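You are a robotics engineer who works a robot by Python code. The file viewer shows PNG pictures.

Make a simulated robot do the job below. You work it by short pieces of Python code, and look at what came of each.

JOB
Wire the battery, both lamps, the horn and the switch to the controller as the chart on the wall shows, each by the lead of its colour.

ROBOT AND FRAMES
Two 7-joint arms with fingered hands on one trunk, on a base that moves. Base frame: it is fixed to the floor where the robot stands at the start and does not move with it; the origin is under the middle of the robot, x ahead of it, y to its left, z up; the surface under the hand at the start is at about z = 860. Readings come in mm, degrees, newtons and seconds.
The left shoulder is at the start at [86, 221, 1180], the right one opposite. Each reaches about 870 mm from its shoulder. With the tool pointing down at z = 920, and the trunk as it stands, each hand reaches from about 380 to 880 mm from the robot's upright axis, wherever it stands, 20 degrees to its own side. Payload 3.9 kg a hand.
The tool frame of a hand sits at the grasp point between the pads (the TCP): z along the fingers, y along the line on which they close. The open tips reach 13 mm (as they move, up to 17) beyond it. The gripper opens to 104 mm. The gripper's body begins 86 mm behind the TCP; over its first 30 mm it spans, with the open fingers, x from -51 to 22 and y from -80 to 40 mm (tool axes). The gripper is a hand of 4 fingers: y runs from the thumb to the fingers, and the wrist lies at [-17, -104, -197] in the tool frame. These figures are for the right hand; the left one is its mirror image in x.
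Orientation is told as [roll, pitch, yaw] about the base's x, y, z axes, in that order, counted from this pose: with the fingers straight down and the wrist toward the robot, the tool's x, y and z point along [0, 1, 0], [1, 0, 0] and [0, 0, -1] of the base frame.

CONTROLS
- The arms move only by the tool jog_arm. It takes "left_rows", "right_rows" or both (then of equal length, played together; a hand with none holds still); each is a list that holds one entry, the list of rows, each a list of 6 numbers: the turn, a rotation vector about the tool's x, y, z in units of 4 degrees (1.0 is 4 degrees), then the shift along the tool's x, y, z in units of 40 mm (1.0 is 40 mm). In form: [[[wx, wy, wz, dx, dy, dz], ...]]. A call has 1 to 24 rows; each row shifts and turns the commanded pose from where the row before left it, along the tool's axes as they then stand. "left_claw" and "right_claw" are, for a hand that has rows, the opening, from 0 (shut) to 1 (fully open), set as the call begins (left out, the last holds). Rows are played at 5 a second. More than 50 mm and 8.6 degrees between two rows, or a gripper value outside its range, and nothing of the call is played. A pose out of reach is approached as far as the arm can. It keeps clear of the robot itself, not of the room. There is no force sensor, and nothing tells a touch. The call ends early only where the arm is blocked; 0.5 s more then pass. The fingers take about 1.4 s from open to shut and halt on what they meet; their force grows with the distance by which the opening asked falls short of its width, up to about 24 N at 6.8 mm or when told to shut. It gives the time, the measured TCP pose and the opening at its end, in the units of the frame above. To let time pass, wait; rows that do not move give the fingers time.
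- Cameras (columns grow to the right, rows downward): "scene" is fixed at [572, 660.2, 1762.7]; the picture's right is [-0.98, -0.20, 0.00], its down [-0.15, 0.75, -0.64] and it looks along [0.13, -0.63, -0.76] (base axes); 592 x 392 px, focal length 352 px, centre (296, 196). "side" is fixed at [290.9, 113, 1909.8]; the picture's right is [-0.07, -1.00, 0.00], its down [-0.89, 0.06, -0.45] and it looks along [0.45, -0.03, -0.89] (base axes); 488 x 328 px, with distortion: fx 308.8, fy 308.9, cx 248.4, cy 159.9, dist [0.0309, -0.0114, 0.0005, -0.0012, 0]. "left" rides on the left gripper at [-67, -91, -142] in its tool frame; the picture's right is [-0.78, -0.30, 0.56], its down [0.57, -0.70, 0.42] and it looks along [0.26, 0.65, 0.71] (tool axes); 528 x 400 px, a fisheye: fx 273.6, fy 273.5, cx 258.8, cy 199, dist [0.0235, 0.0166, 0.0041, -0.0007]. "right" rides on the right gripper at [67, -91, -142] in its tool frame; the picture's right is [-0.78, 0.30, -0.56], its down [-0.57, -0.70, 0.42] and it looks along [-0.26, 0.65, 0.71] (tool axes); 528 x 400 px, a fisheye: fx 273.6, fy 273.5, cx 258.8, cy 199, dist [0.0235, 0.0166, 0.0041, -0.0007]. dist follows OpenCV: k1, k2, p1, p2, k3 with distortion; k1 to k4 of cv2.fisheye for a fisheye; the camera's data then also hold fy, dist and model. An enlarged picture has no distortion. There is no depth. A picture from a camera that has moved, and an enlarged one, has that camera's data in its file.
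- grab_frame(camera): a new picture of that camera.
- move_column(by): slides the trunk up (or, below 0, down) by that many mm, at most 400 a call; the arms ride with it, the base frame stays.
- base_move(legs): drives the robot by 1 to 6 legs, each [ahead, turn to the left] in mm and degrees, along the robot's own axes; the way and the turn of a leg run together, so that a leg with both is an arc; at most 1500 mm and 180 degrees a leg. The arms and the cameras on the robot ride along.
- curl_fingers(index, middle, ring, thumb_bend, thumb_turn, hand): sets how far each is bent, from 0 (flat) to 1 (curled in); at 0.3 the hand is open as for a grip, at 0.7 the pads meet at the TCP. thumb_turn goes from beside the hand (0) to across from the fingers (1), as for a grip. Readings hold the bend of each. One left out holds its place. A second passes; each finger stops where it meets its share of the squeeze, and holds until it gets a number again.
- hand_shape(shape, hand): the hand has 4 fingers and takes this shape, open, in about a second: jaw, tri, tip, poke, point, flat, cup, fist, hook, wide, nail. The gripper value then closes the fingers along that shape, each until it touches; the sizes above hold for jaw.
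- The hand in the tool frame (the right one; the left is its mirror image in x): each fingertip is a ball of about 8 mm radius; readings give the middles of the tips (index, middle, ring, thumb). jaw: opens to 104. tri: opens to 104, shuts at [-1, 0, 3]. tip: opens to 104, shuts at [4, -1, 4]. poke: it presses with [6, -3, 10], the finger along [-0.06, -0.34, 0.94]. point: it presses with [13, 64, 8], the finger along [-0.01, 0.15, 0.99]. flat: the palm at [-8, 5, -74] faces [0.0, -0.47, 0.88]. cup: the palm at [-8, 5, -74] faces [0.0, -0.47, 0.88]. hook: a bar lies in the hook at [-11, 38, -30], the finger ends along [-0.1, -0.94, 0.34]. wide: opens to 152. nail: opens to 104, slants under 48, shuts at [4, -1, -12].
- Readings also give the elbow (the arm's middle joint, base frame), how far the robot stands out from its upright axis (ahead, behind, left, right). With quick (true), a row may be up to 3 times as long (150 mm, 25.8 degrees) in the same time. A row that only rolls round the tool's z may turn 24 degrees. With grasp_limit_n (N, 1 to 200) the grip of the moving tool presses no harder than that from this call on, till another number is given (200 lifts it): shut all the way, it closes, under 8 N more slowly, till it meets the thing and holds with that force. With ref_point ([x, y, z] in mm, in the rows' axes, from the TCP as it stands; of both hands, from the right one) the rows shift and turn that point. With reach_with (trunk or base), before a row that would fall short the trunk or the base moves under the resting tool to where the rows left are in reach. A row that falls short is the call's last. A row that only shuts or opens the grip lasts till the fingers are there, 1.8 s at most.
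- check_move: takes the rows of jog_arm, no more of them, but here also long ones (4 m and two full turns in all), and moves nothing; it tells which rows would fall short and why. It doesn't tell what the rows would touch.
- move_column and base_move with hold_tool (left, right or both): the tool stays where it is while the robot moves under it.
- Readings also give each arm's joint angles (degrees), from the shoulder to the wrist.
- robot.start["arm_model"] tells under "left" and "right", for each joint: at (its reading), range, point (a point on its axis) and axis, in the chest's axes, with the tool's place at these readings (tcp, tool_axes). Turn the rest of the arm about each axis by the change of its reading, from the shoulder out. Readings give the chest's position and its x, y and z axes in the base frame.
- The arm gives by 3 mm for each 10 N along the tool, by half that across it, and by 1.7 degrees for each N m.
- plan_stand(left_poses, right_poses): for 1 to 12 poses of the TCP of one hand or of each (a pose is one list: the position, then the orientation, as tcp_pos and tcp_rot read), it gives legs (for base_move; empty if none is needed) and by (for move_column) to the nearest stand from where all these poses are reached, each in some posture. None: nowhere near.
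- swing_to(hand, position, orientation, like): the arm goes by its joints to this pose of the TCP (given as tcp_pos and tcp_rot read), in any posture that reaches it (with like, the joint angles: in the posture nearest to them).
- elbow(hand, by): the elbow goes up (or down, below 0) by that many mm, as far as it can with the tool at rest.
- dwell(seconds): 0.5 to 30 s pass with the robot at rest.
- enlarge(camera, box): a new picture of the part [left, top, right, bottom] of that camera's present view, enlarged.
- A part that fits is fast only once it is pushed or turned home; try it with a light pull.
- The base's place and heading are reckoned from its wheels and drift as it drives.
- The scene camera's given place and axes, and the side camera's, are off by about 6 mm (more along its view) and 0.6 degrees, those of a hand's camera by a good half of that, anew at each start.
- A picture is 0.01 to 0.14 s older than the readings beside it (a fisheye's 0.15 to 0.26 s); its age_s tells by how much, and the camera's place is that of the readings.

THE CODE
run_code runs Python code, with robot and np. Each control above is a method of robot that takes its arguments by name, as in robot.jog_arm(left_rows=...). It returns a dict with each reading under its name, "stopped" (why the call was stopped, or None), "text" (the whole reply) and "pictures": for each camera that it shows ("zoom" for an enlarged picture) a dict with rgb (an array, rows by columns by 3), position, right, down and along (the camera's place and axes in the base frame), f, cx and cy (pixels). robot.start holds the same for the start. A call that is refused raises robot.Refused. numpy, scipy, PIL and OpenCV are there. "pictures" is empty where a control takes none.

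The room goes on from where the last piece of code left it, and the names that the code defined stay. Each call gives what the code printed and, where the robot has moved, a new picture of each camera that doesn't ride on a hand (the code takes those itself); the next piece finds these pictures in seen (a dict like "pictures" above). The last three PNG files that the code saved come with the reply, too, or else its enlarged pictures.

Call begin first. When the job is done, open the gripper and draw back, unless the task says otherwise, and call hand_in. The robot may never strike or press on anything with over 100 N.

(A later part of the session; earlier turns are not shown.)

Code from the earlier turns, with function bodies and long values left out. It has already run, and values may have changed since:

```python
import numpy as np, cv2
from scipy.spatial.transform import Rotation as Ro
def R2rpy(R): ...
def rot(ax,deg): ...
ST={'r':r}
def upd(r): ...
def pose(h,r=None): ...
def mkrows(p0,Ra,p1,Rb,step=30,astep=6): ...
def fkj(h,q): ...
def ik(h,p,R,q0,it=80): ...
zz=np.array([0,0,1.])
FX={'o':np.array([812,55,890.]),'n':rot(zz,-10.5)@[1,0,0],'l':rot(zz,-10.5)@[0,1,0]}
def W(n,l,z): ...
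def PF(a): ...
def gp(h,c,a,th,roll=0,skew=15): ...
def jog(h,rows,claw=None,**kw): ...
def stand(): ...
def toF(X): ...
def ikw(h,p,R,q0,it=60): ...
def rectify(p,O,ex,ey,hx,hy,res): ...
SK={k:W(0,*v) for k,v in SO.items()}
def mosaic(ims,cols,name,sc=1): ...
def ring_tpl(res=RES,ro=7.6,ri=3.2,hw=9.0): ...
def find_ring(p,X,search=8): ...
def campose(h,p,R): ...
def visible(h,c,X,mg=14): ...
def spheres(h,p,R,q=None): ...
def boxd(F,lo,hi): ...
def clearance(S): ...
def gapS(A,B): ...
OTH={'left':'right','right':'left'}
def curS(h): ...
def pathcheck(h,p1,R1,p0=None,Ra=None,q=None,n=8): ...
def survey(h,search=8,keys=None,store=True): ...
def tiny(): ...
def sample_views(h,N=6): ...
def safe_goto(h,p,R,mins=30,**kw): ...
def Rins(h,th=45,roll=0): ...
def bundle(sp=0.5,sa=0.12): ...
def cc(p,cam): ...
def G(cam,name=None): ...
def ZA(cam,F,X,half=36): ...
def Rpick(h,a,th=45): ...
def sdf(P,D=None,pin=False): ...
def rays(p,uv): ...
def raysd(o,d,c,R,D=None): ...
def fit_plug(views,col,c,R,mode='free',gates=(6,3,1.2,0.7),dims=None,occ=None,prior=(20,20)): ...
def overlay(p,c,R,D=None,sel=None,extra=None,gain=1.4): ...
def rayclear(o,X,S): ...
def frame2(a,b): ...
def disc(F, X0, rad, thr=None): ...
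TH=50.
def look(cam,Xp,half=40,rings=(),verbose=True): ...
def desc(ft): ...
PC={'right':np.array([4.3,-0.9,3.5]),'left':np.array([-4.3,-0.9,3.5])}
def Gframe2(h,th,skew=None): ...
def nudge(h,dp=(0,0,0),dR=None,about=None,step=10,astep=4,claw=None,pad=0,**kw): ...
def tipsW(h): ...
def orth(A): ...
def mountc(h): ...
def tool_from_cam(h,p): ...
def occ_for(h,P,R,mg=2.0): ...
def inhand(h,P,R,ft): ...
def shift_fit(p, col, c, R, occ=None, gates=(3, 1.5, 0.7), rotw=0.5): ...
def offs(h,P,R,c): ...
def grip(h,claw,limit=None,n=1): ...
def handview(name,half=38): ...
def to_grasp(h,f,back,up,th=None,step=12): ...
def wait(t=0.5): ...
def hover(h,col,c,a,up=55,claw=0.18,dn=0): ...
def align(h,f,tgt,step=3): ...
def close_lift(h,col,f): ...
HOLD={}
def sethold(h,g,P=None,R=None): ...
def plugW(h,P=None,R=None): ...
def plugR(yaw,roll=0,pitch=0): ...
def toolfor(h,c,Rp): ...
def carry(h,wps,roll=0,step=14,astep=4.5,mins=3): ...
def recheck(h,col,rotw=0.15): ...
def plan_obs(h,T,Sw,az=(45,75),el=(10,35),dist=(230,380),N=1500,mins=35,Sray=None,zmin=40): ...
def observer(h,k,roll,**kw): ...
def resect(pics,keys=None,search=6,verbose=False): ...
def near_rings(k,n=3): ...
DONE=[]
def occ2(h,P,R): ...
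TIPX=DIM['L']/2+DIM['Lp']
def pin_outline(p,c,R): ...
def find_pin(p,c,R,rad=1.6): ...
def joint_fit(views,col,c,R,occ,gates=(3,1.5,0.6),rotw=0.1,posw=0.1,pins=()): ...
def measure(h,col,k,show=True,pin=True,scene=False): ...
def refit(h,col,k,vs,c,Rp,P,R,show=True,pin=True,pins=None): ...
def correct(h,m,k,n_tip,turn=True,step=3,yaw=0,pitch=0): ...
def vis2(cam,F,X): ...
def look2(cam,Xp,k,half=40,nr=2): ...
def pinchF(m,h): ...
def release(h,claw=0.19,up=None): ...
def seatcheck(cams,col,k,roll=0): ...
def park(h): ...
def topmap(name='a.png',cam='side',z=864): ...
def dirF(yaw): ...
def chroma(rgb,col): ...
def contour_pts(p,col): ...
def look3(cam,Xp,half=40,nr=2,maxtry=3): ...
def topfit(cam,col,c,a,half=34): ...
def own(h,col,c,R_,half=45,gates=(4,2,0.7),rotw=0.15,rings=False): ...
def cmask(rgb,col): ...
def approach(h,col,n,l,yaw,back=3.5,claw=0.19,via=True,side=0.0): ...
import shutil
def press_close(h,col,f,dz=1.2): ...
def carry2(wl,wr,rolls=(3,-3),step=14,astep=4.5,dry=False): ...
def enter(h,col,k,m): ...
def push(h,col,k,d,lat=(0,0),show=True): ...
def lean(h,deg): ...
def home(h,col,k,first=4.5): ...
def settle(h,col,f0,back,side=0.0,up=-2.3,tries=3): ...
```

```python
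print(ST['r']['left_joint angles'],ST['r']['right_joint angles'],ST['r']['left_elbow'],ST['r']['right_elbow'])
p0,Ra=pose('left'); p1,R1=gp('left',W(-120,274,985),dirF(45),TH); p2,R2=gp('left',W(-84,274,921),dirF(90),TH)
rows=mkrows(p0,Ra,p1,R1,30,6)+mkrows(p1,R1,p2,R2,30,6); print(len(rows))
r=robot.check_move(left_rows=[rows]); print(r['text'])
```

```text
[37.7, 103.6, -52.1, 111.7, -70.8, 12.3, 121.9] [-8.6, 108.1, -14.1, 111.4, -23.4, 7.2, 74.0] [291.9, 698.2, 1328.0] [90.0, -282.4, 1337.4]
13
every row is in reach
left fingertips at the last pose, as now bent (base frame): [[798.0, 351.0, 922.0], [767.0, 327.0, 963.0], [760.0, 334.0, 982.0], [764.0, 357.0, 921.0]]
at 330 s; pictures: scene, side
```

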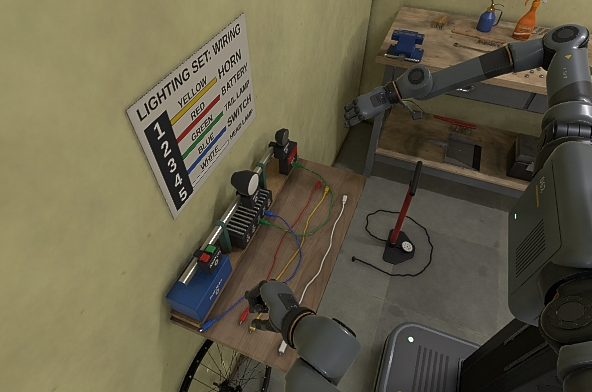

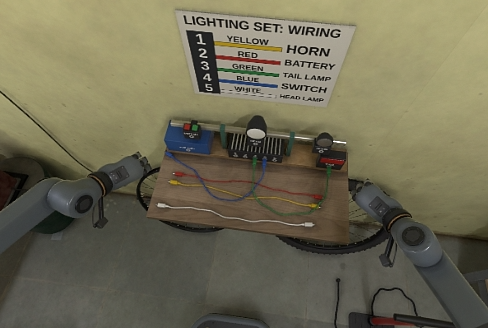

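```python
def swing(h,p,R,seedq=(55,55,-80,100,0,-60,70),mins=40):
    q1,e,mg,_=ikw(h,p,R,seedq,it=40); q0=np.array(ST['r'][h+'_joint angles']); c,A=stand(); worst=1e9
    for t in np.linspace(0,1,15):
        q=q0+t*(q1-q0); pp,RR,_,_=fkj(h,q); S=spheres(h,c+A@pp,A@RR,q); worst=min(worst,min(clearance(S).values()),gapS(S,curS(OTH[h])))
    print('swing',h,q1.round(),round(e,1),'clear',round(worst))
    if worst<mins or e>2: raise RuntimeError('unsafe swing')
    r=upd(robot.swing_to(hand=h,position=[float(x) for x in p],orientation=[float(x) for x in R2rpy(R)],like=[float(x) for x in q1])); print(np.round(r[h+'_joint angles'])); return r
swing('left',*gp('left',W(-150,290,1030),dirF(45),TH))
fl=approach('left','red',-84,274,90,back=4.5,claw=0.17,side=0.8)
```

```text
swing left [ 50.  84. -80. 125. -10. -54.  56.] 0.0 clear 104
[ 51.  84. -81. 125. -10. -53.  56.]
left err [ 0.3 -0.7  0.9] 0.54 q [ 53.  37. -78.  79.   2. -92.  64.] elbow [ 453.  502. 1134.]
left c [-84.5 273.8 866. ] yaw 89.7 pitch 0.0 roll 0.0 rms 0.11 n [142] ['bat', 'sw']
c [-84.3 273.8 866.3] yaw 89.3 pitch 0.6 roll -0.5 rms 0.22 n [98] in hand (fwd,left,up) [ 4.2 -1.3 -7.1] yaw -0.5 pitch 0.5 roll -0.4 ['bat', 'sw']
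c [-84.4 273.9 866.3] yaw 89.6 pitch 0.5 roll -0.0 rms 0.13 n [81] in hand (fwd,left,up) [ 5.   1.6 -3.1] yaw -0.3 pitch 0.3 roll 0.2 ['bat', 'sw']
[-8.3, 16.0, 4.0] [0.6, -17.2, 2.9] 19.3
at 339 s; pictures: scene, side, a.png
```

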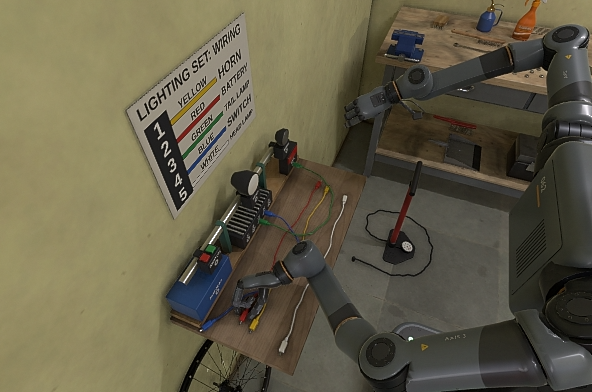

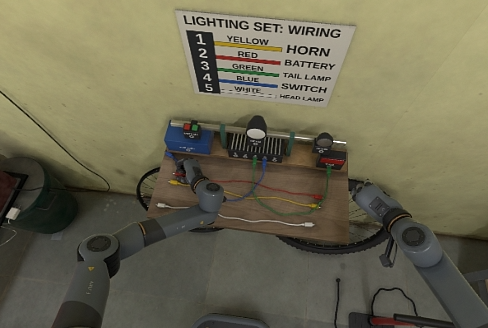

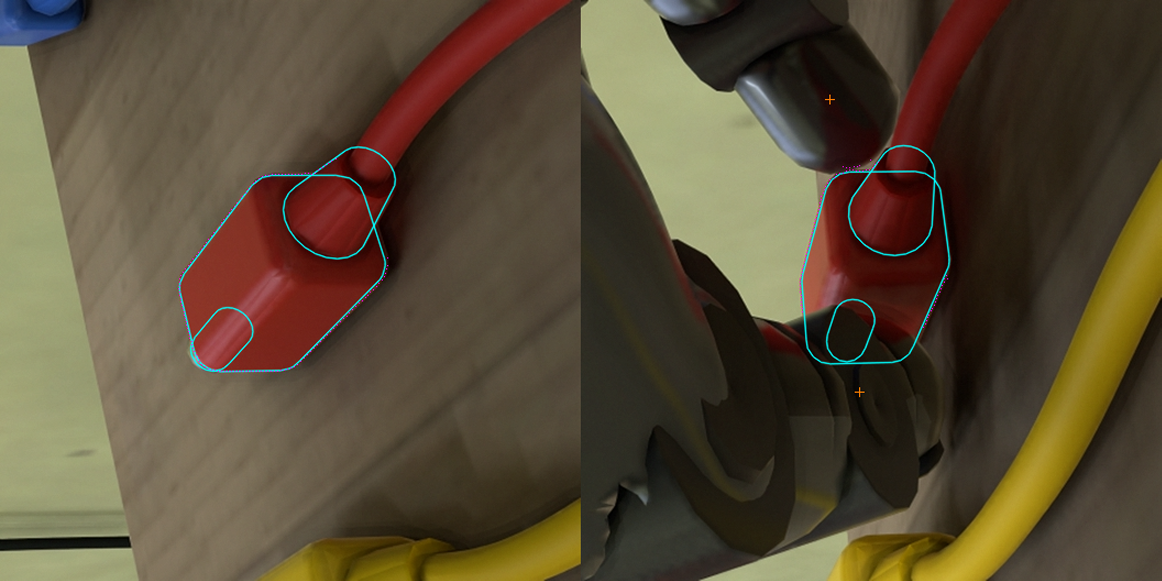

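```python
gl=press_close('left','red',fl,dz=0.6); shutil.copy('a.png','b.png')
c,Rp=plugW('left'); s=toF(c); print(s)
nudge('left',-FX['l']*55,step=8); wait()
topmap()
```

```text
c [-83.9 273.8 867.2] yaw 89.5 pitch 0.5 roll -0.1 rms 0.17 n [82] in hand (fwd,left,up) [ 4.9  1.7 -3.5] yaw -0.3 pitch 0.3 roll 0.0 
[0.6, -17.2, 2.9]
grip gap 8.3 [-8.0, 11.6, 3.4] [0.5, -11.9, 2.9] [0.66, 0.98, 1.0, 0.67, 1.0]
c [-81.9 272.7 874.7] yaw 86.6 pitch 0.8 roll 0.4 rms 0.12 n [94] in hand (fwd,left,up) [ 2.9  0.  -2. ] yaw -3.1 pitch 0.7 roll 0.5 
grip gap 8.9 [-8.0, 11.6, 3.4] [1.9, -12.2, 3.2] [0.67, 0.98, 1.0, 0.67, 1.0]
grip gap 7.3 [-8.1, 10.2, 4.6] [2.1, -12.2, 3.3] [0.67, 1.0, 1.0, 0.68, 1.0]
c [-82.1 272.8 875. ] yaw 85.1 pitch 1.4 roll 5.1 rms 0.11 n [88] in hand (fwd,left,up) [ 3.2  0.1 -1.7] yaw -4.7 pitch 1.3 roll 5.2 
[-83.04 273.97 875.2 ]
at 348 s; pictures: scene, side, b.png, a.png
```

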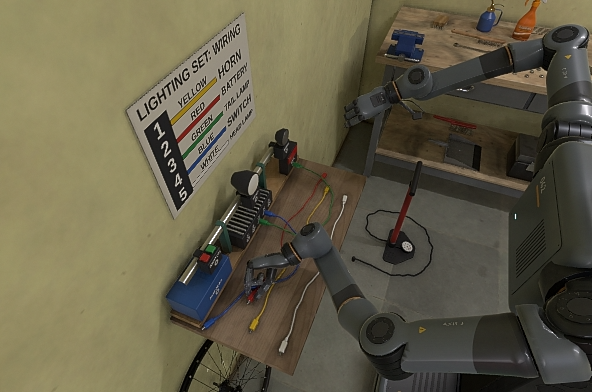

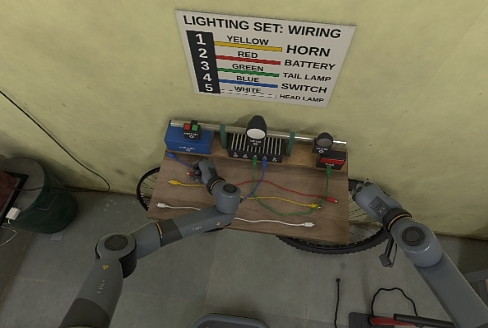

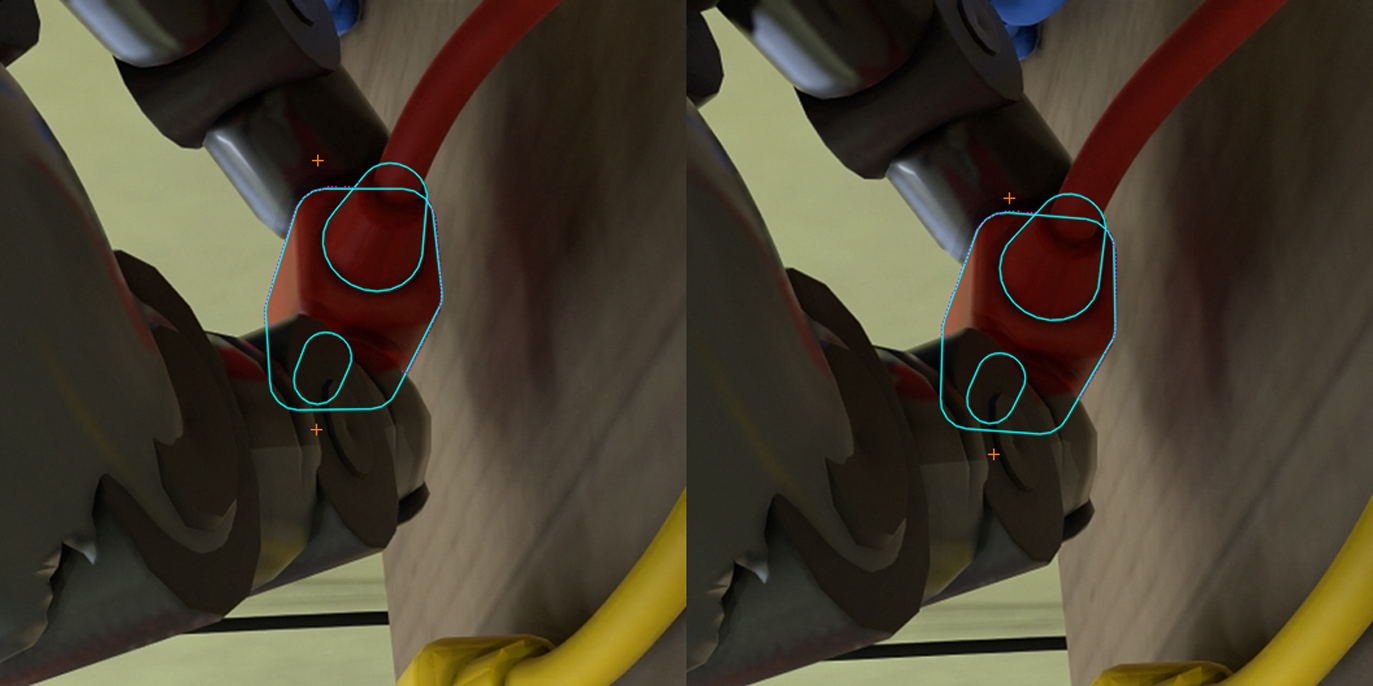

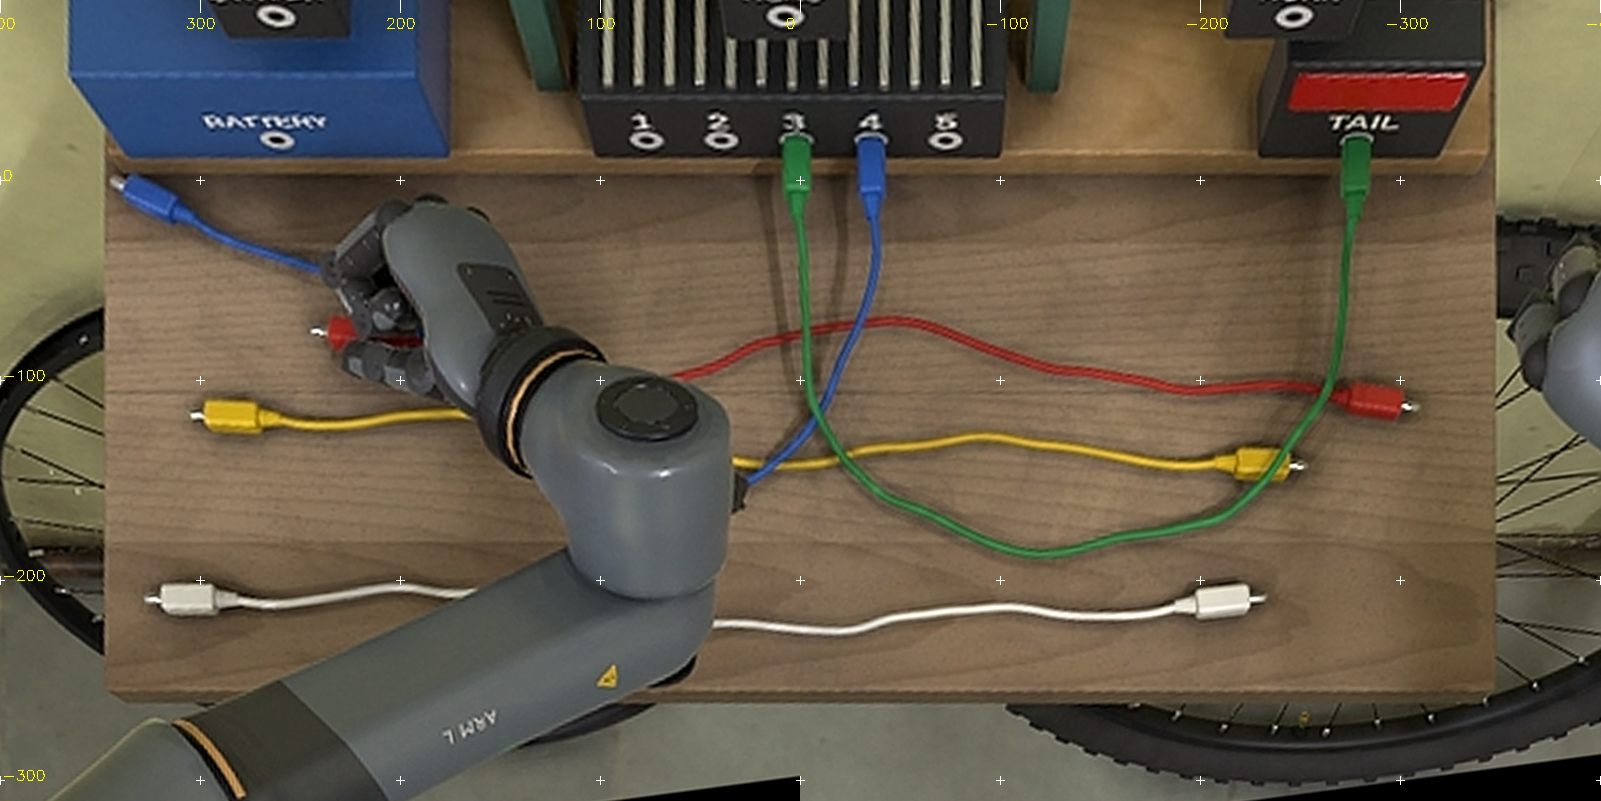

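```python
nudge('left',-FX['l']*25,step=6); wait()
fs_=topfit('side','red',W(-113,-308,866),dirF(-98)); s=toF(fs_['c']); a=fs_['R'][:,0]; yaw=np.degrees(np.arctan2(a@FX['l'],a@FX['n']))
swing('right',*gp('right',W(-150,-300,1030),dirF(-45),TH))
fr=approach('right','red',s[0],s[1],yaw,back=3.5,claw=0.19)
```

```text
side c [-114.7 -308.2  866. ] yaw -100.0 pitch 0.0 roll 0.0 rms 0.33 n [38] ['5', 'horn']
swing right [ 47.  93. -79. 123. -14. -45.  62.] 0.0 clear 119
[ 43.  92. -75. 123. -13. -45.  60.]
right err [-0.6  1.   0.3] 0.22 q [ 48.  46. -74.  84.   4. -98.  66.] elbow [ 302. -201. 1138.]
right c [-114.5 -308.8  866. ] yaw -101.8 pitch 0.0 roll 0.0 rms 0.19 n [149] ['horn']
c [-113.2 -308.6  866.3] yaw -92.2 pitch 0.0 roll -0.2 rms 0.26 n [95] in hand (fwd,left,up) [ 1.9  1.3 -7.4] yaw 9.2 pitch 0.1 roll -0.2 ['horn']
c [-114.7 -308.9  866.1] yaw -101.7 pitch -0.0 roll 0.2 rms 0.20 n [74] in hand (fwd,left,up) [ 4.3 -1.5 -3.8] yaw -0.0 pitch -0.1 roll 0.1 ['horn']
c [-113.9 -308.8  866.7] yaw -101.8 pitch 0.1 roll -0.0 rms 0.18 n [71] in hand (fwd,left,up) [ 3.3 -0.6 -2.4] yaw -0.3 pitch 0.0 roll -0.1 ['horn']
[7.9, 17.1, 4.8] [-0.8, -16.8, 1.8] 20.0
at 361 s; pictures: scene, side, a.png
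```

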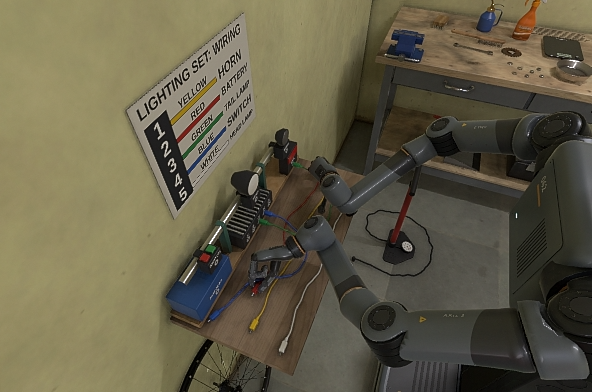

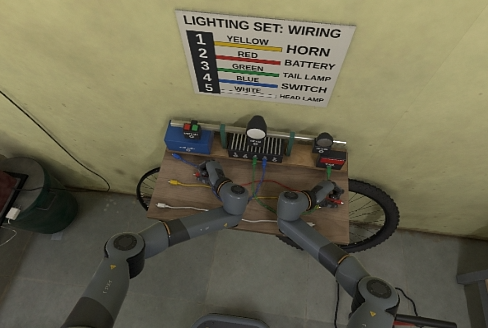

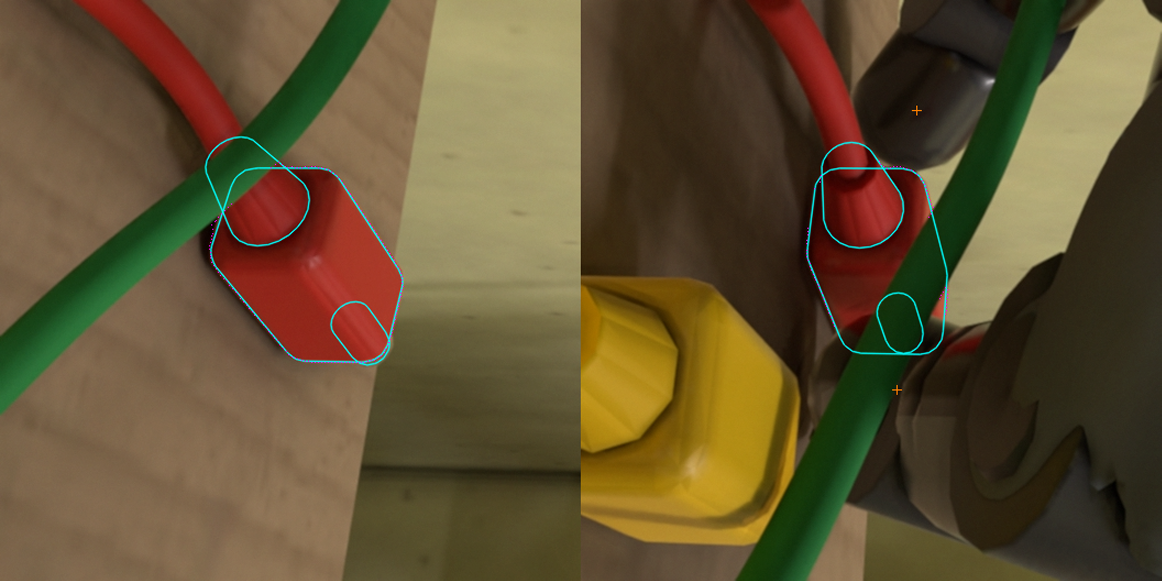

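```python
gr=close_lift('right','red',fr); sethold('right',gr)
```

```text
grip gap 5.9 [7.8, 10.1, 4.5] [-1.1, -14.2, 2.2] [0.67, 0.98, 0.99, 0.66, 1.0]
c [-115.2 -308.9  873.9] yaw -101.4 pitch 0.7 roll -2.5 rms 0.14 n [63] in hand (fwd,left,up) [ 5.7 -0.6 -2.5] yaw -0.0 pitch 0.8 roll -2.4 
grip gap 6.8 [8.1, 9.8, 4.9] [-2.2, -14.7, 2.8] [0.68, 0.98, 1.0, 0.66, 1.0]
grip gap 5.2 [6.9, 8.4, 5.2] [-2.2, -14.7, 2.8] [0.68, 1.0, 1.0, 0.66, 1.0]
c [-117.1 -309.5  875.1] yaw -101.7 pitch -1.2 roll -19.5 rms 0.32 n [49] in hand (fwd,left,up) [ 6.7 -2.6 -1.1] yaw -0.3 pitch -1.2 roll -19.4
at 367 s; pictures: scene, side, a.png
```

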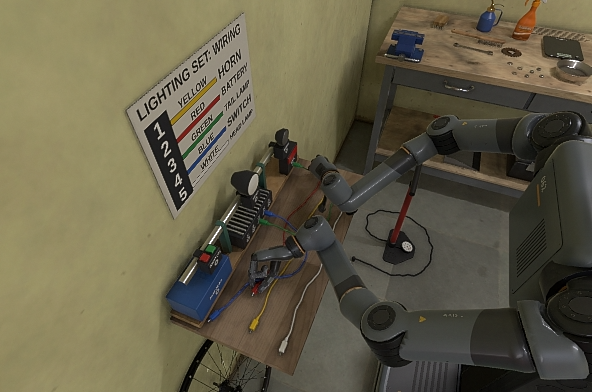

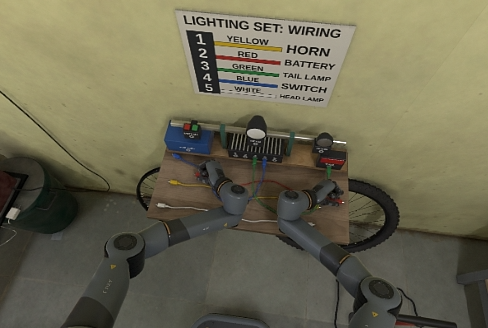

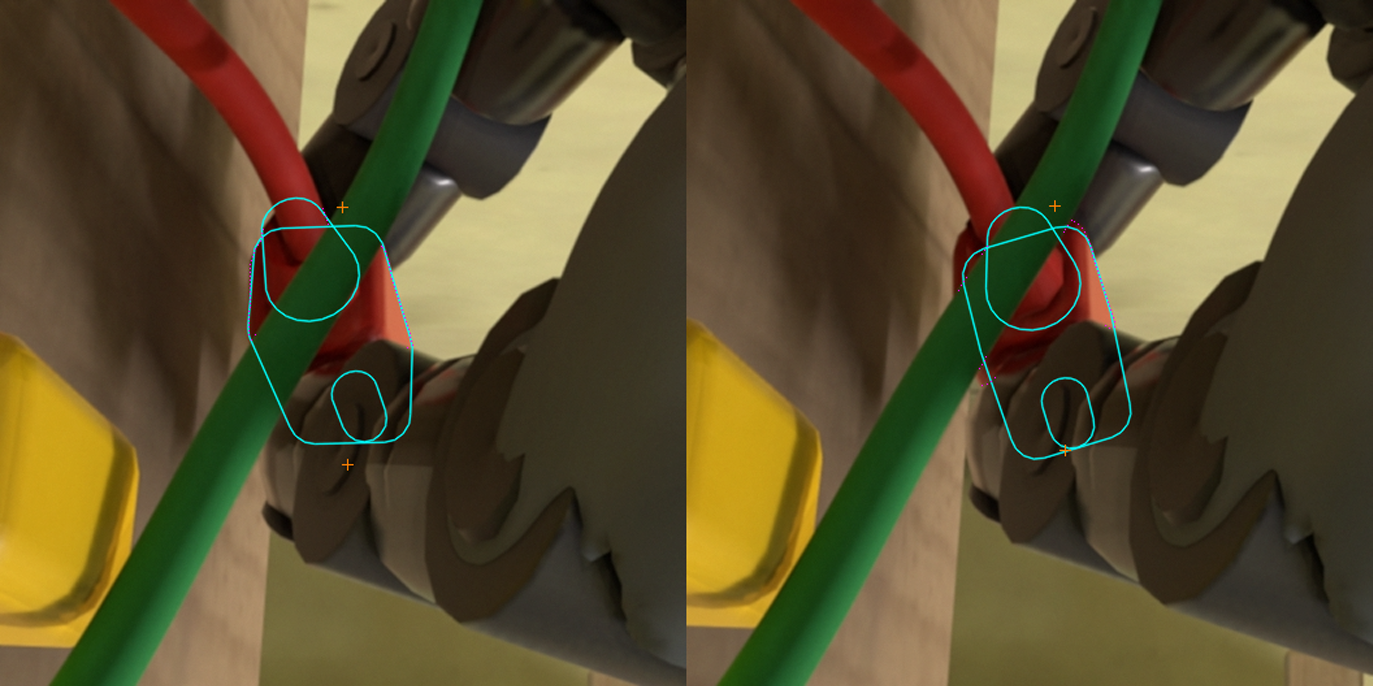

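```python
def nominal(h,fwd=4.0):
    s=1 if h=='right' else -1; Gm=Gframe2(h,TH)
    HOLD[h]=(PC[h]+Gm@np.array([fwd,-0.4*s,-2.0]),Gm@rot(zz,4.3*s)@rot([1,0,0],-4*s))
nominal('right')
carry2([(-100,192,900,82),(-165,190,912,72),(-225,185,915,62)],[(-125,-305,900,-88),(-175,-300,912,-74),(-225,-292,915,-62)],step=10); wait()
topmap(); FL=G('left'); FR=G('right'); mosaic([FL['rgb'],FR['rgb']],2,'b.png',1.4)
```

```text
{'table': 15, 'dev': 41, 'arm': 49, 'err': 0, 'marg': 19}
{'table': 36, 'dev': 78, 'arm': 78, 'err': 0, 'marg': 17}
{'table': 45, 'dev': 147, 'arm': 127, 'err': 0, 'marg': 18}
left [-226.9  184.1  916.5] [ 45.  48. -89. 115. -16. -98.  66.] 6.0
right [-224.4 -291.4  916.9] [ 36.  74. -84. 121. -20. -80.  70.] 5.3
at 371 s; pictures: scene, side, a.png, b.png
```

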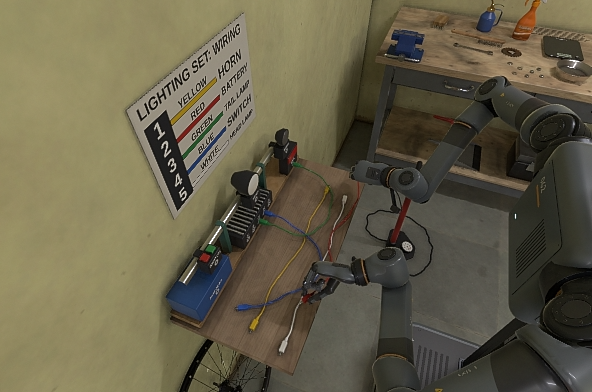

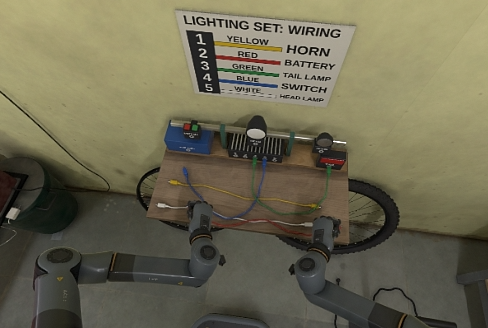

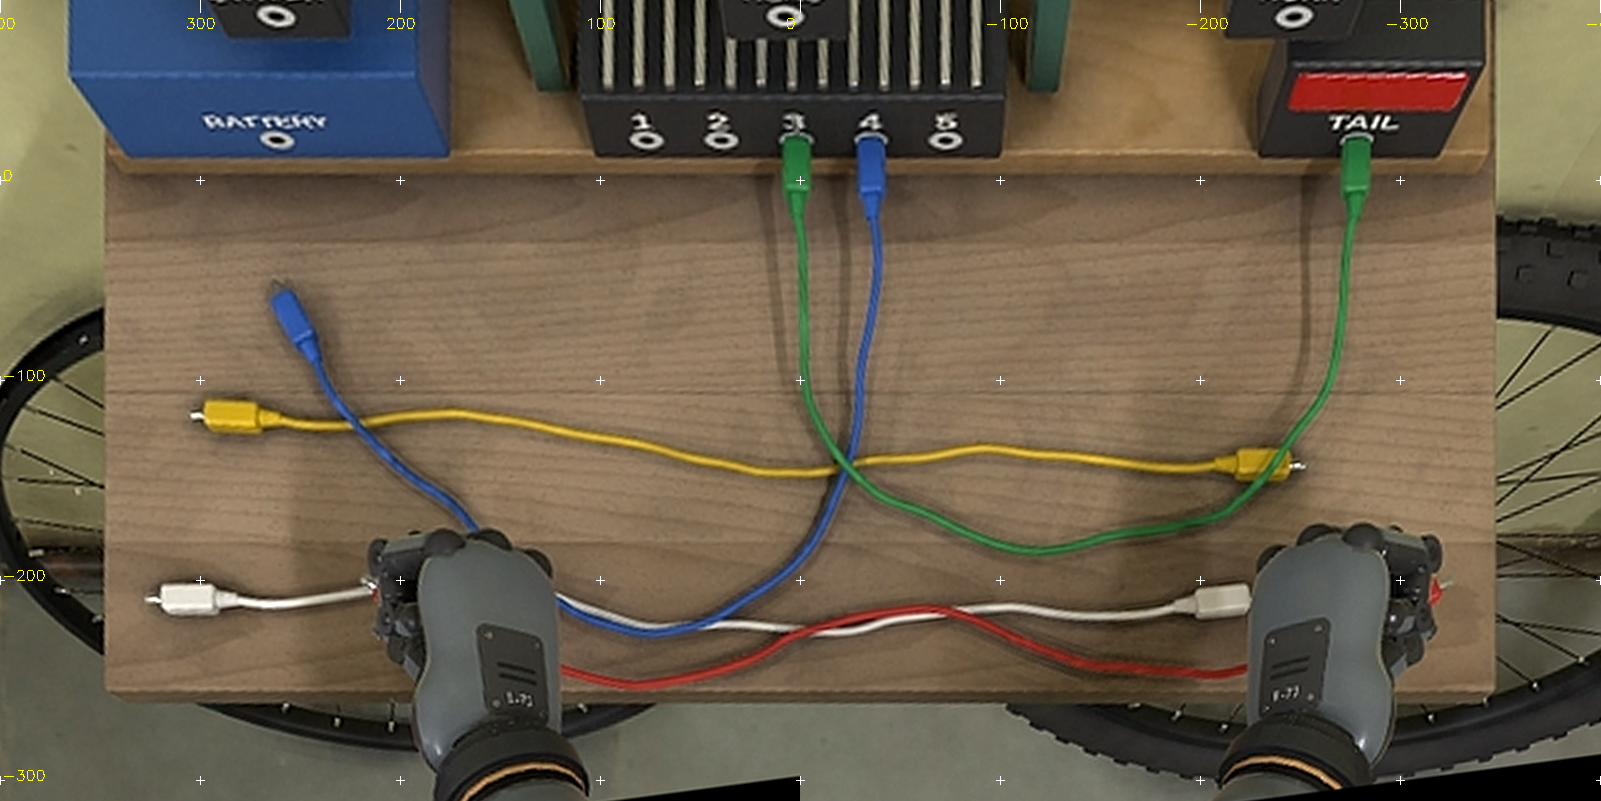

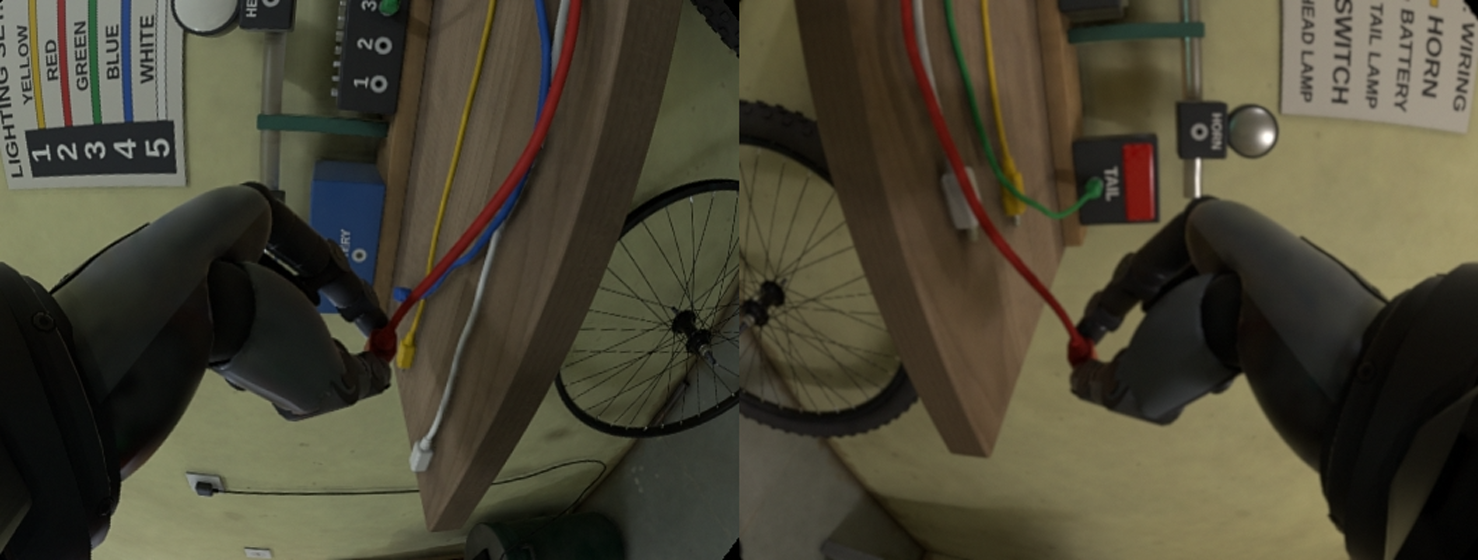

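```python
c,A=stand()
for dz in (0,-100,-160):
  for nm,(p,R) in (('pick',gp('right',W(-72,252,869),dirF(27),TH)),('sw',gp('right',W(-17,220,1007),dirF(0),TH))):
    q,e,mg,pts=ik('right',A.T@(p-c-zz*dz),A.T@R,[70,10,-80,40,0,10,20]); print(dz,nm,q.round(),round(e,1),round(mg),'elbow',toF(A@pts[3]+c+zz*dz).round())
carry2([(-225,200,975,55),(-170,270,985,30),(-110,290,985,8),(-85,285,975,0)],[(-222,-262,975,-55),(-170,-120,985,-30),(-110,10,965,-6),(-58,36,915,0)]); wait()
m=measure('right','red','2',pin=False)
```

```text
0 pick [  68.   -3. -107.   28.   38.   23.   -1.] 0.0 20 elbow [-416. -106. 1136.]
0 sw [ 73.  12. -84.  57.   7. -18.  28.] 0.0 35 elbow [-381. -166. 1182.]
-100 pick [ 71.  12. -88.  49.  -4.  14.  30.] 0.0 35 elbow [-384. -169. 1072.]
-100 sw [ 89.  20. -92.  68.  24. -22.  29.] 0.0 43 elbow [-363. -182. 1170.]
-160 pick [ 79.  18. -91.  57.  -5.  12.  39.] 0.0 41 elbow [-370. -186. 1057.]
-160 sw [ 97.  23. -94.  71.  35. -23.  25.] 0.0 46 elbow [-365. -184. 1158.]
{'table': 68, 'dev': 190, 'arm': 166, 'err': 0, 'marg': 13}
{'table': 110, 'dev': 149, 'arm': 217, 'err': 0, 'marg': 15}
{'table': 97, 'dev': 97, 'arm': 173, 'err': 0, 'marg': 27}
{'table': 47, 'dev': 49, 'arm': 158, 'err': 0, 'marg': 48}
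left [-84.3 286.7 974.5] [ 17.  56. -25.  83. -63.  29.  66.] 6.1
right [-58.2  37.1 915. ] [ 51.  39. -78.  79. -30. -16.  51.] 3.7
c [-57.   34.2 914.8] yaw -1.8 pitch 2.1 roll -3.2 rms 0.17 n [68, 64] 
    in hand (fwd,left,up) [ 5.5 -1.  -2.1] yaw 2.8 pitch 1.9 roll -4.3 
    TIP-socket (n,l,z) [-34.4   -2.48  13.57] rings [['head', 'sw'], ['1', '2']]
at 380 s; pictures: scene, side, a.png
```

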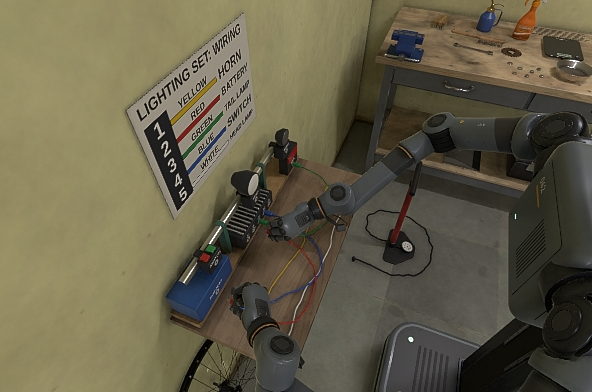

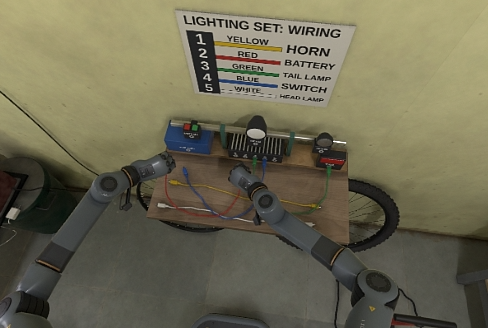

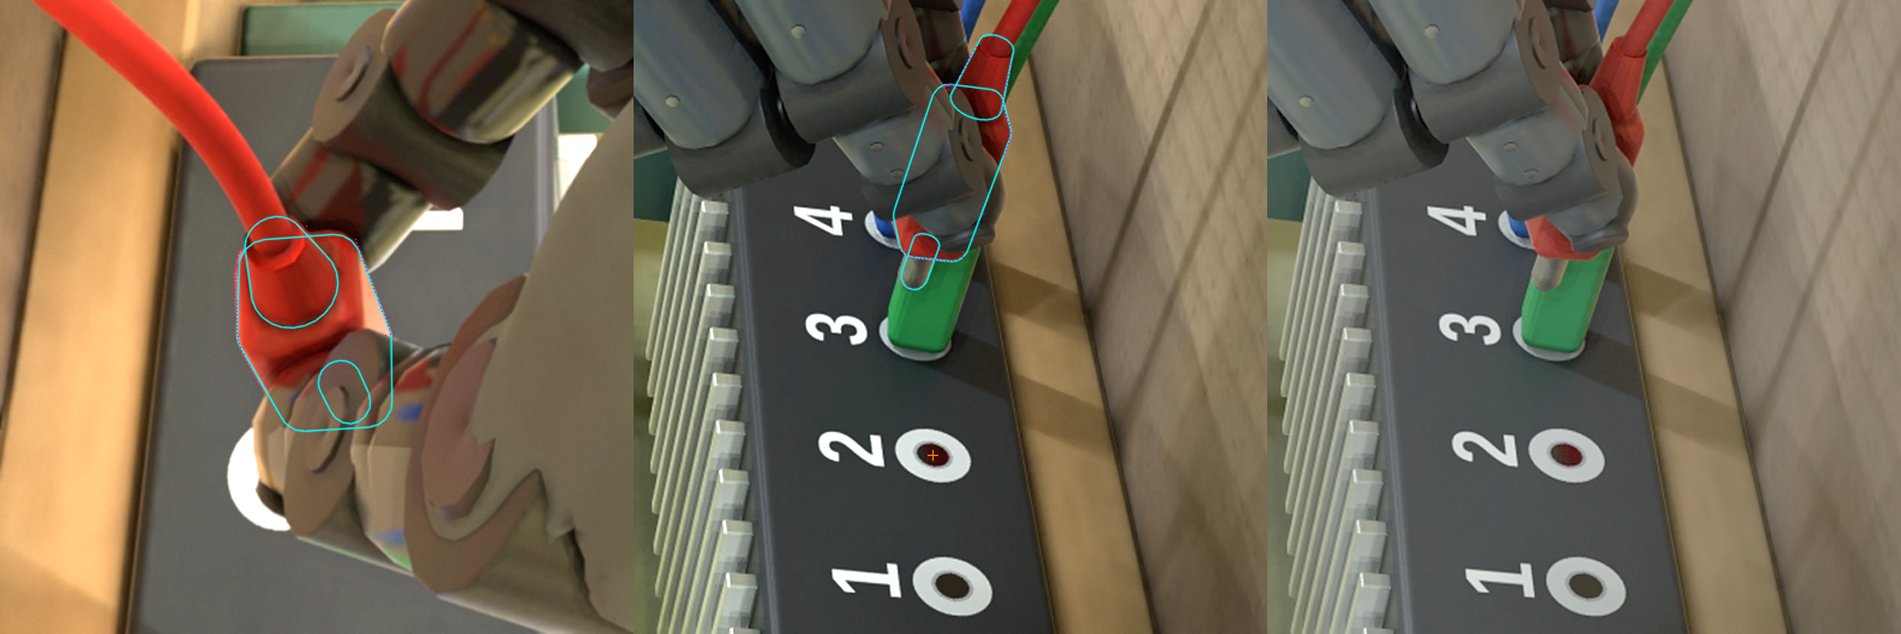

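```python
def correct(h,m,k,n_tip,turn=True,step=3,yaw=0,pitch=0,droll=0):
    tip=m['c']+TIPX*m['R'][:,0]; tgt=SK[k]+FX['n']*n_tip
    dR=Ro.align_vectors([plugR(yaw,0,pitch)[:,0]],[m['R'][:,0]])[0].as_matrix() if turn else np.eye(3)
    if droll: dR=rot(FX['n'],droll)@dR
    P,R=m['P'],m['Rt']; p1=tgt+dR@(P-tip); sethold(h,m)
    return jog(h,mkrows(P,R,p1,dR@R,step,2)+[[0.]*6])
correct('right',m,'2',-22,step=4,droll=-9,yaw=-1,pitch=1); wait()
m=measure('right','red','2',pin=False,show=False)
correct('right',m,'2',-7,step=3,yaw=-1,pitch=1); wait()
m=measure('right','red','2',pin=False)
```

```text
c [-45.3  37.6 901.9] yaw -0.2 pitch 0.3 roll -11.2 rms 0.13 n [85, 40] 
    in hand (fwd,left,up) [ 4.4 -0.9 -2.1] yaw 3.3 pitch 1.3 roll -3.4 
    TIP-socket (n,l,z) [-22.68   1.55   0.04] rings [['head', 'sw'], ['1', '2']]
c [-29.9  35.4 901.4] yaw -1.2 pitch 1.0 roll -10.4 rms 0.12 n [86, 33] 
    in hand (fwd,left,up) [ 4.1 -1.  -2.1] yaw 3.2 pitch 1.5 roll -2.8 
    TIP-socket (n,l,z) [-7.33 -1.09 -0.23] rings [['head', 'sw'], ['1', '2']]
at 385 s; pictures: scene, side, a.png
```

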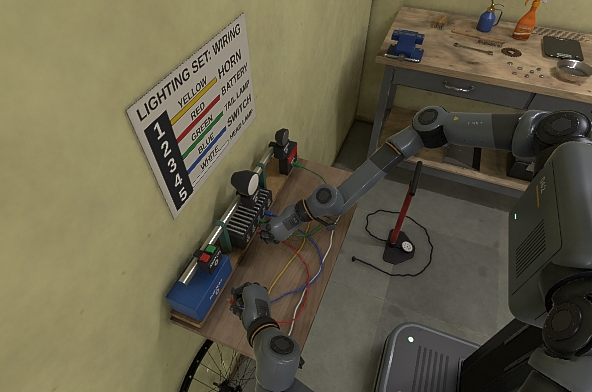

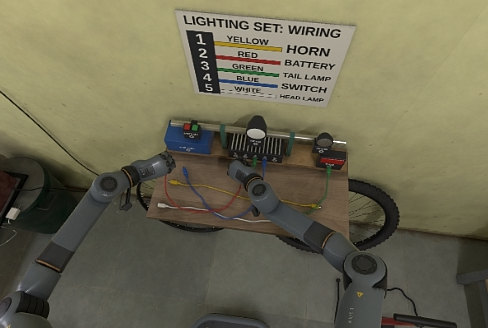

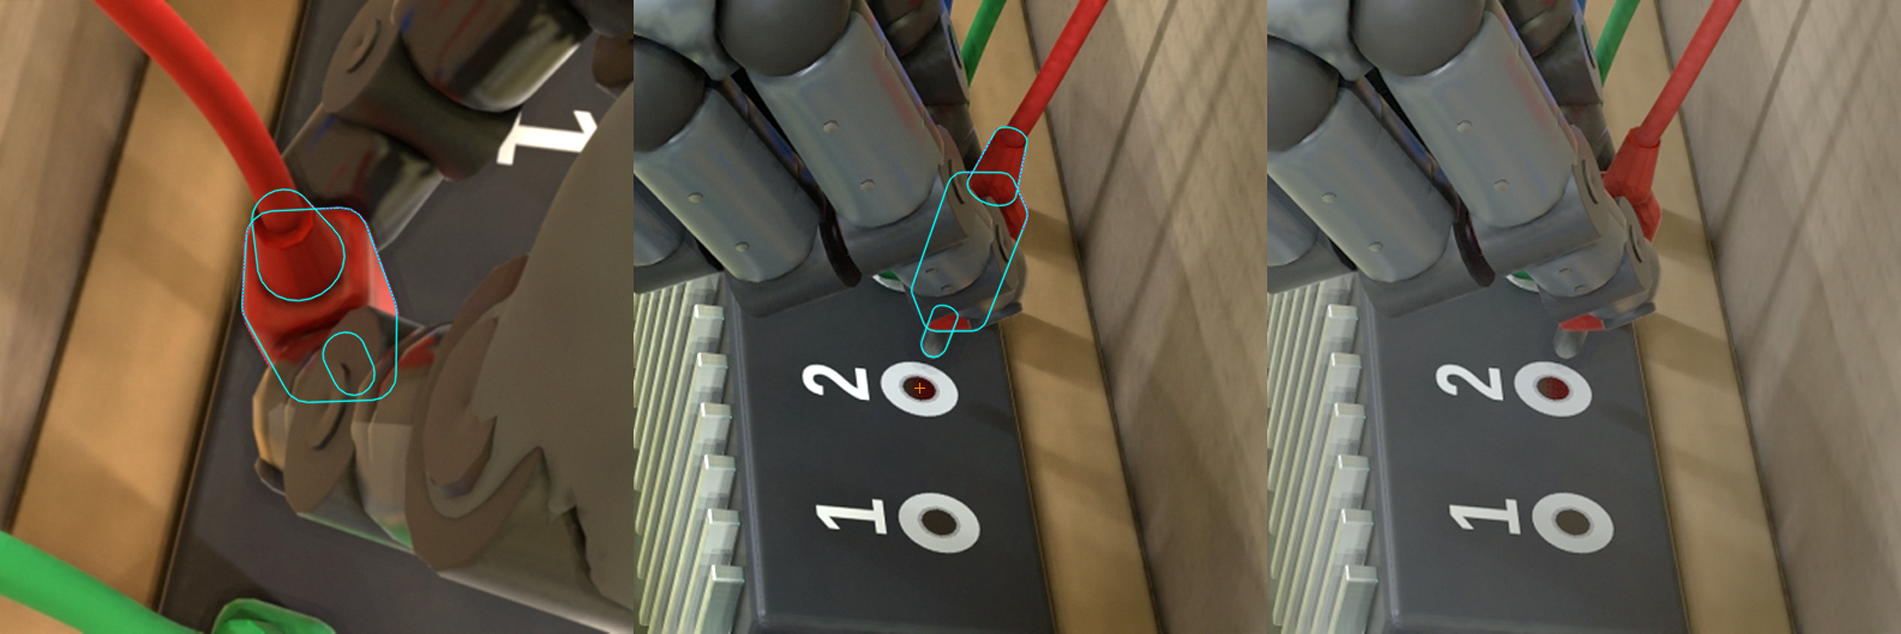

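```python
def insert(h,col,k,m,leandeg=0):
    m=enter(h,col,k,m)
    if not(abs(m['tip'][1])<1.4 and abs(m['tip'][2])<1.3 and m['tip'][0]>1): print('CHECK ENTRY'); return m
    if leandeg: lean(h,leandeg)
    m=push(h,col,k,6)
    if m['tip'][0]<3.3: print('CHECK PUSH'); return m
    return home(h,col,k)
m=insert('right','red','2',m)
```

```text
c [-20.6  37.1 902.6] yaw 0.3 pitch -2.7 roll -14.9 rms 0.16 n [82, 35] 
    in hand (fwd,left,up) [ 4.3 -1.  -1.4] yaw 5.3 pitch -2.0 roll -7.4 
    TIP-socket (n,l,z) [ 1.95  1.18 -0.48] rings [['head', 'sw'], ['1', 'head']]
pinch [-24.78  38.58 903.88]
c [-18.6  38.1 902.5] yaw -1.4 pitch -3.0 roll -12.3 rms 0.17 n [84, 35] 
    in hand (fwd,left,up) [ 3.3 -1.  -2. ] yaw 3.6 pitch -2.5 roll -4.8 
    TIP-socket (n,l,z) [ 3.94  1.55 -0.73] rings [['head', 'sw'], ['1', 'head']]
6 pinch [-21.83  39.64 904.34] [6.5, 8.8, 3.8] [-1.8, -13.7, 1.9]
c [-17.5  38.3 902.5] yaw -3.2 pitch -2.0 roll -10.4 rms 0.11 n [86, 38] 
    in hand (fwd,left,up) [ 2.4 -1.3 -2.3] yaw 1.4 pitch -1.6 roll -2.9 
    TIP-socket (n,l,z) [ 5.09  1.04 -0.33] rings [['head', 'sw'], ['1', 'head']]
4.5 pinch [-19.76  40.11 904.58] [6.5, 8.8, 3.8] [-1.2, -13.7, 2.3]
c [-14.   37.6 901.9] yaw -2.2 pitch -1.4 roll -9.7 rms 0.14 n [87, 39] 
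    in hand (fwd,left,up) [ 2.7 -1.4 -2.4] yaw 2.4 pitch -0.8 roll -2.1 
    TIP-socket (n,l,z) [ 8.6   0.75 -0.64] rings [['head', 'sw'], ['1', 'head']]
2.5 pinch [-16.56  39.55 904.13] [6.5, 8.8, 3.8] [-1.2, -13.7, 2.3]
c [-13.9  36.8 901.5] yaw 0.8 pitch -0.2 roll -11.6 rms 0.15 n [82, 34] 
    in hand (fwd,left,up) [ 4.5 -0.3 -1.8] yaw 5.5 pitch 0.5 roll -4.0 
    TIP-socket (n,l,z) [ 8.73  1.07 -0.58] rings [['head', 'sw'], ['1', 'head']]
-10 pinch [-18.33  37.66 903.21] [8.2, 9.1, 5.3] [-0.7, -13.3, 3.1]
c [-13.4  36.9 901.6] yaw 0.5 pitch 0.7 roll -12.3 rms 0.12 n [53, 39] 
    in hand (fwd,left,up) [ 3.2 -1.8 -2.1] yaw 4.9 pitch 1.5 roll -4.8 
    TIP-socket (n,l,z) [ 9.23  1.08 -0.1 ] rings [['head', 'sw'], ['1', 'head']]
8 pinch [-16.42  39.19 903.52] [7.1, 7.8, 3.5] [-1.5, -14.2, 2.3]
at 398 s; pictures: scene, side, a.png
```

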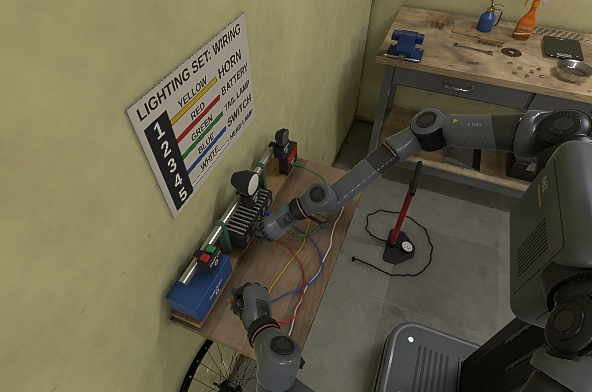

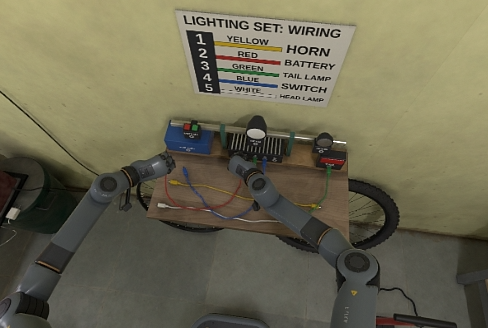

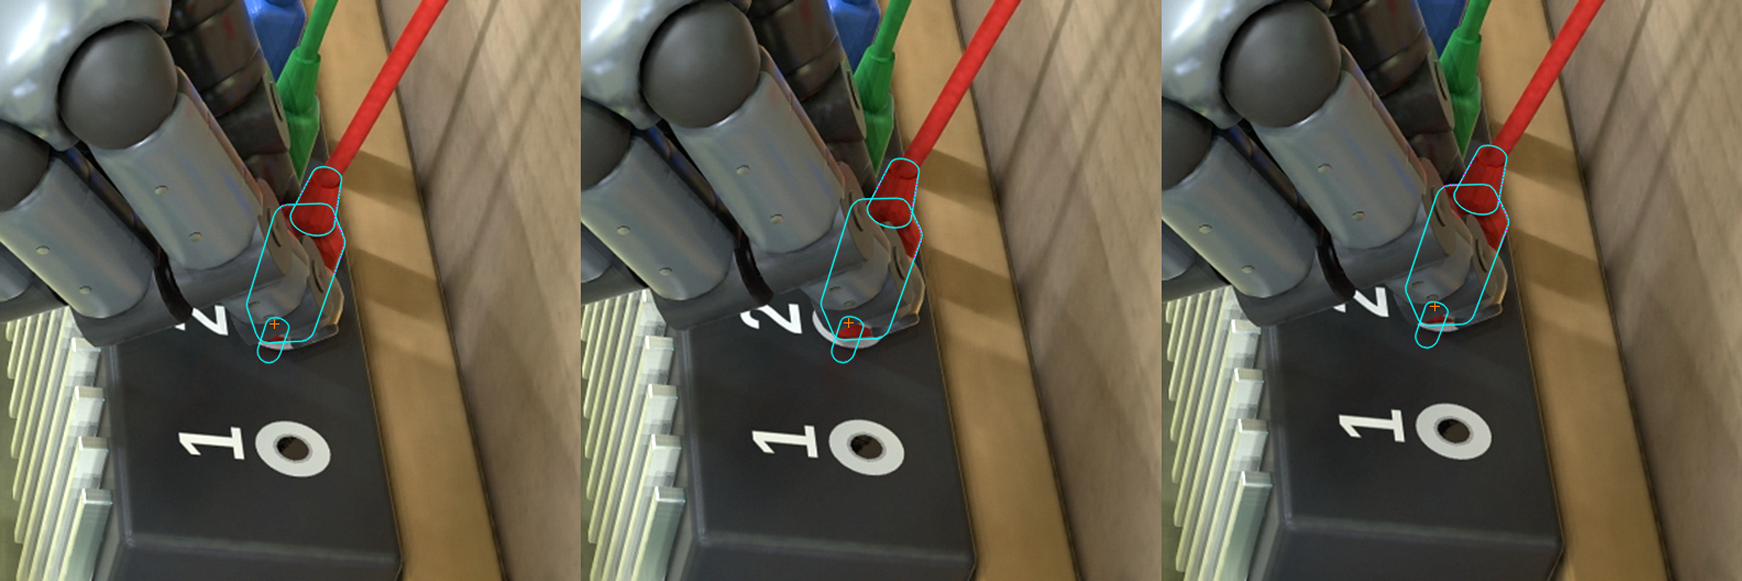

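```python
nudge('right',-FX['n']*4.5,step=2); release('right',claw=0.16); DONE.append('2')
f=seatcheck(['left','right'],'red','2',roll=-11); shutil.copy('a.png','b.png')
safe_goto('right',*gp('right',W(-130,-120,1060),FX['n'],45),mins=10,verbose=False); topmap()
```

```text
grip gap 18.1 [8.1, 15.0, 4.5] [-1.0, -16.7, 2.8] [0.65, 0.93, 0.95, 0.63, 1.0]
2 red c [-13.6  36.5 901.8] yaw -1.8 pitch 1.4 roll -14.0 rms 0.14 n [113, 142] TIP [ 8.95 -0.2   0.32] [['1', 'bat'], ['1', 'head']]
right err [0.2 3.  0.1] 0.2 q [ 66.  83. -87. 114. -10.  -3.  48.] elbow [ 218. -284. 1290.]
at 406 s; pictures: scene, side, b.png, a.png
```

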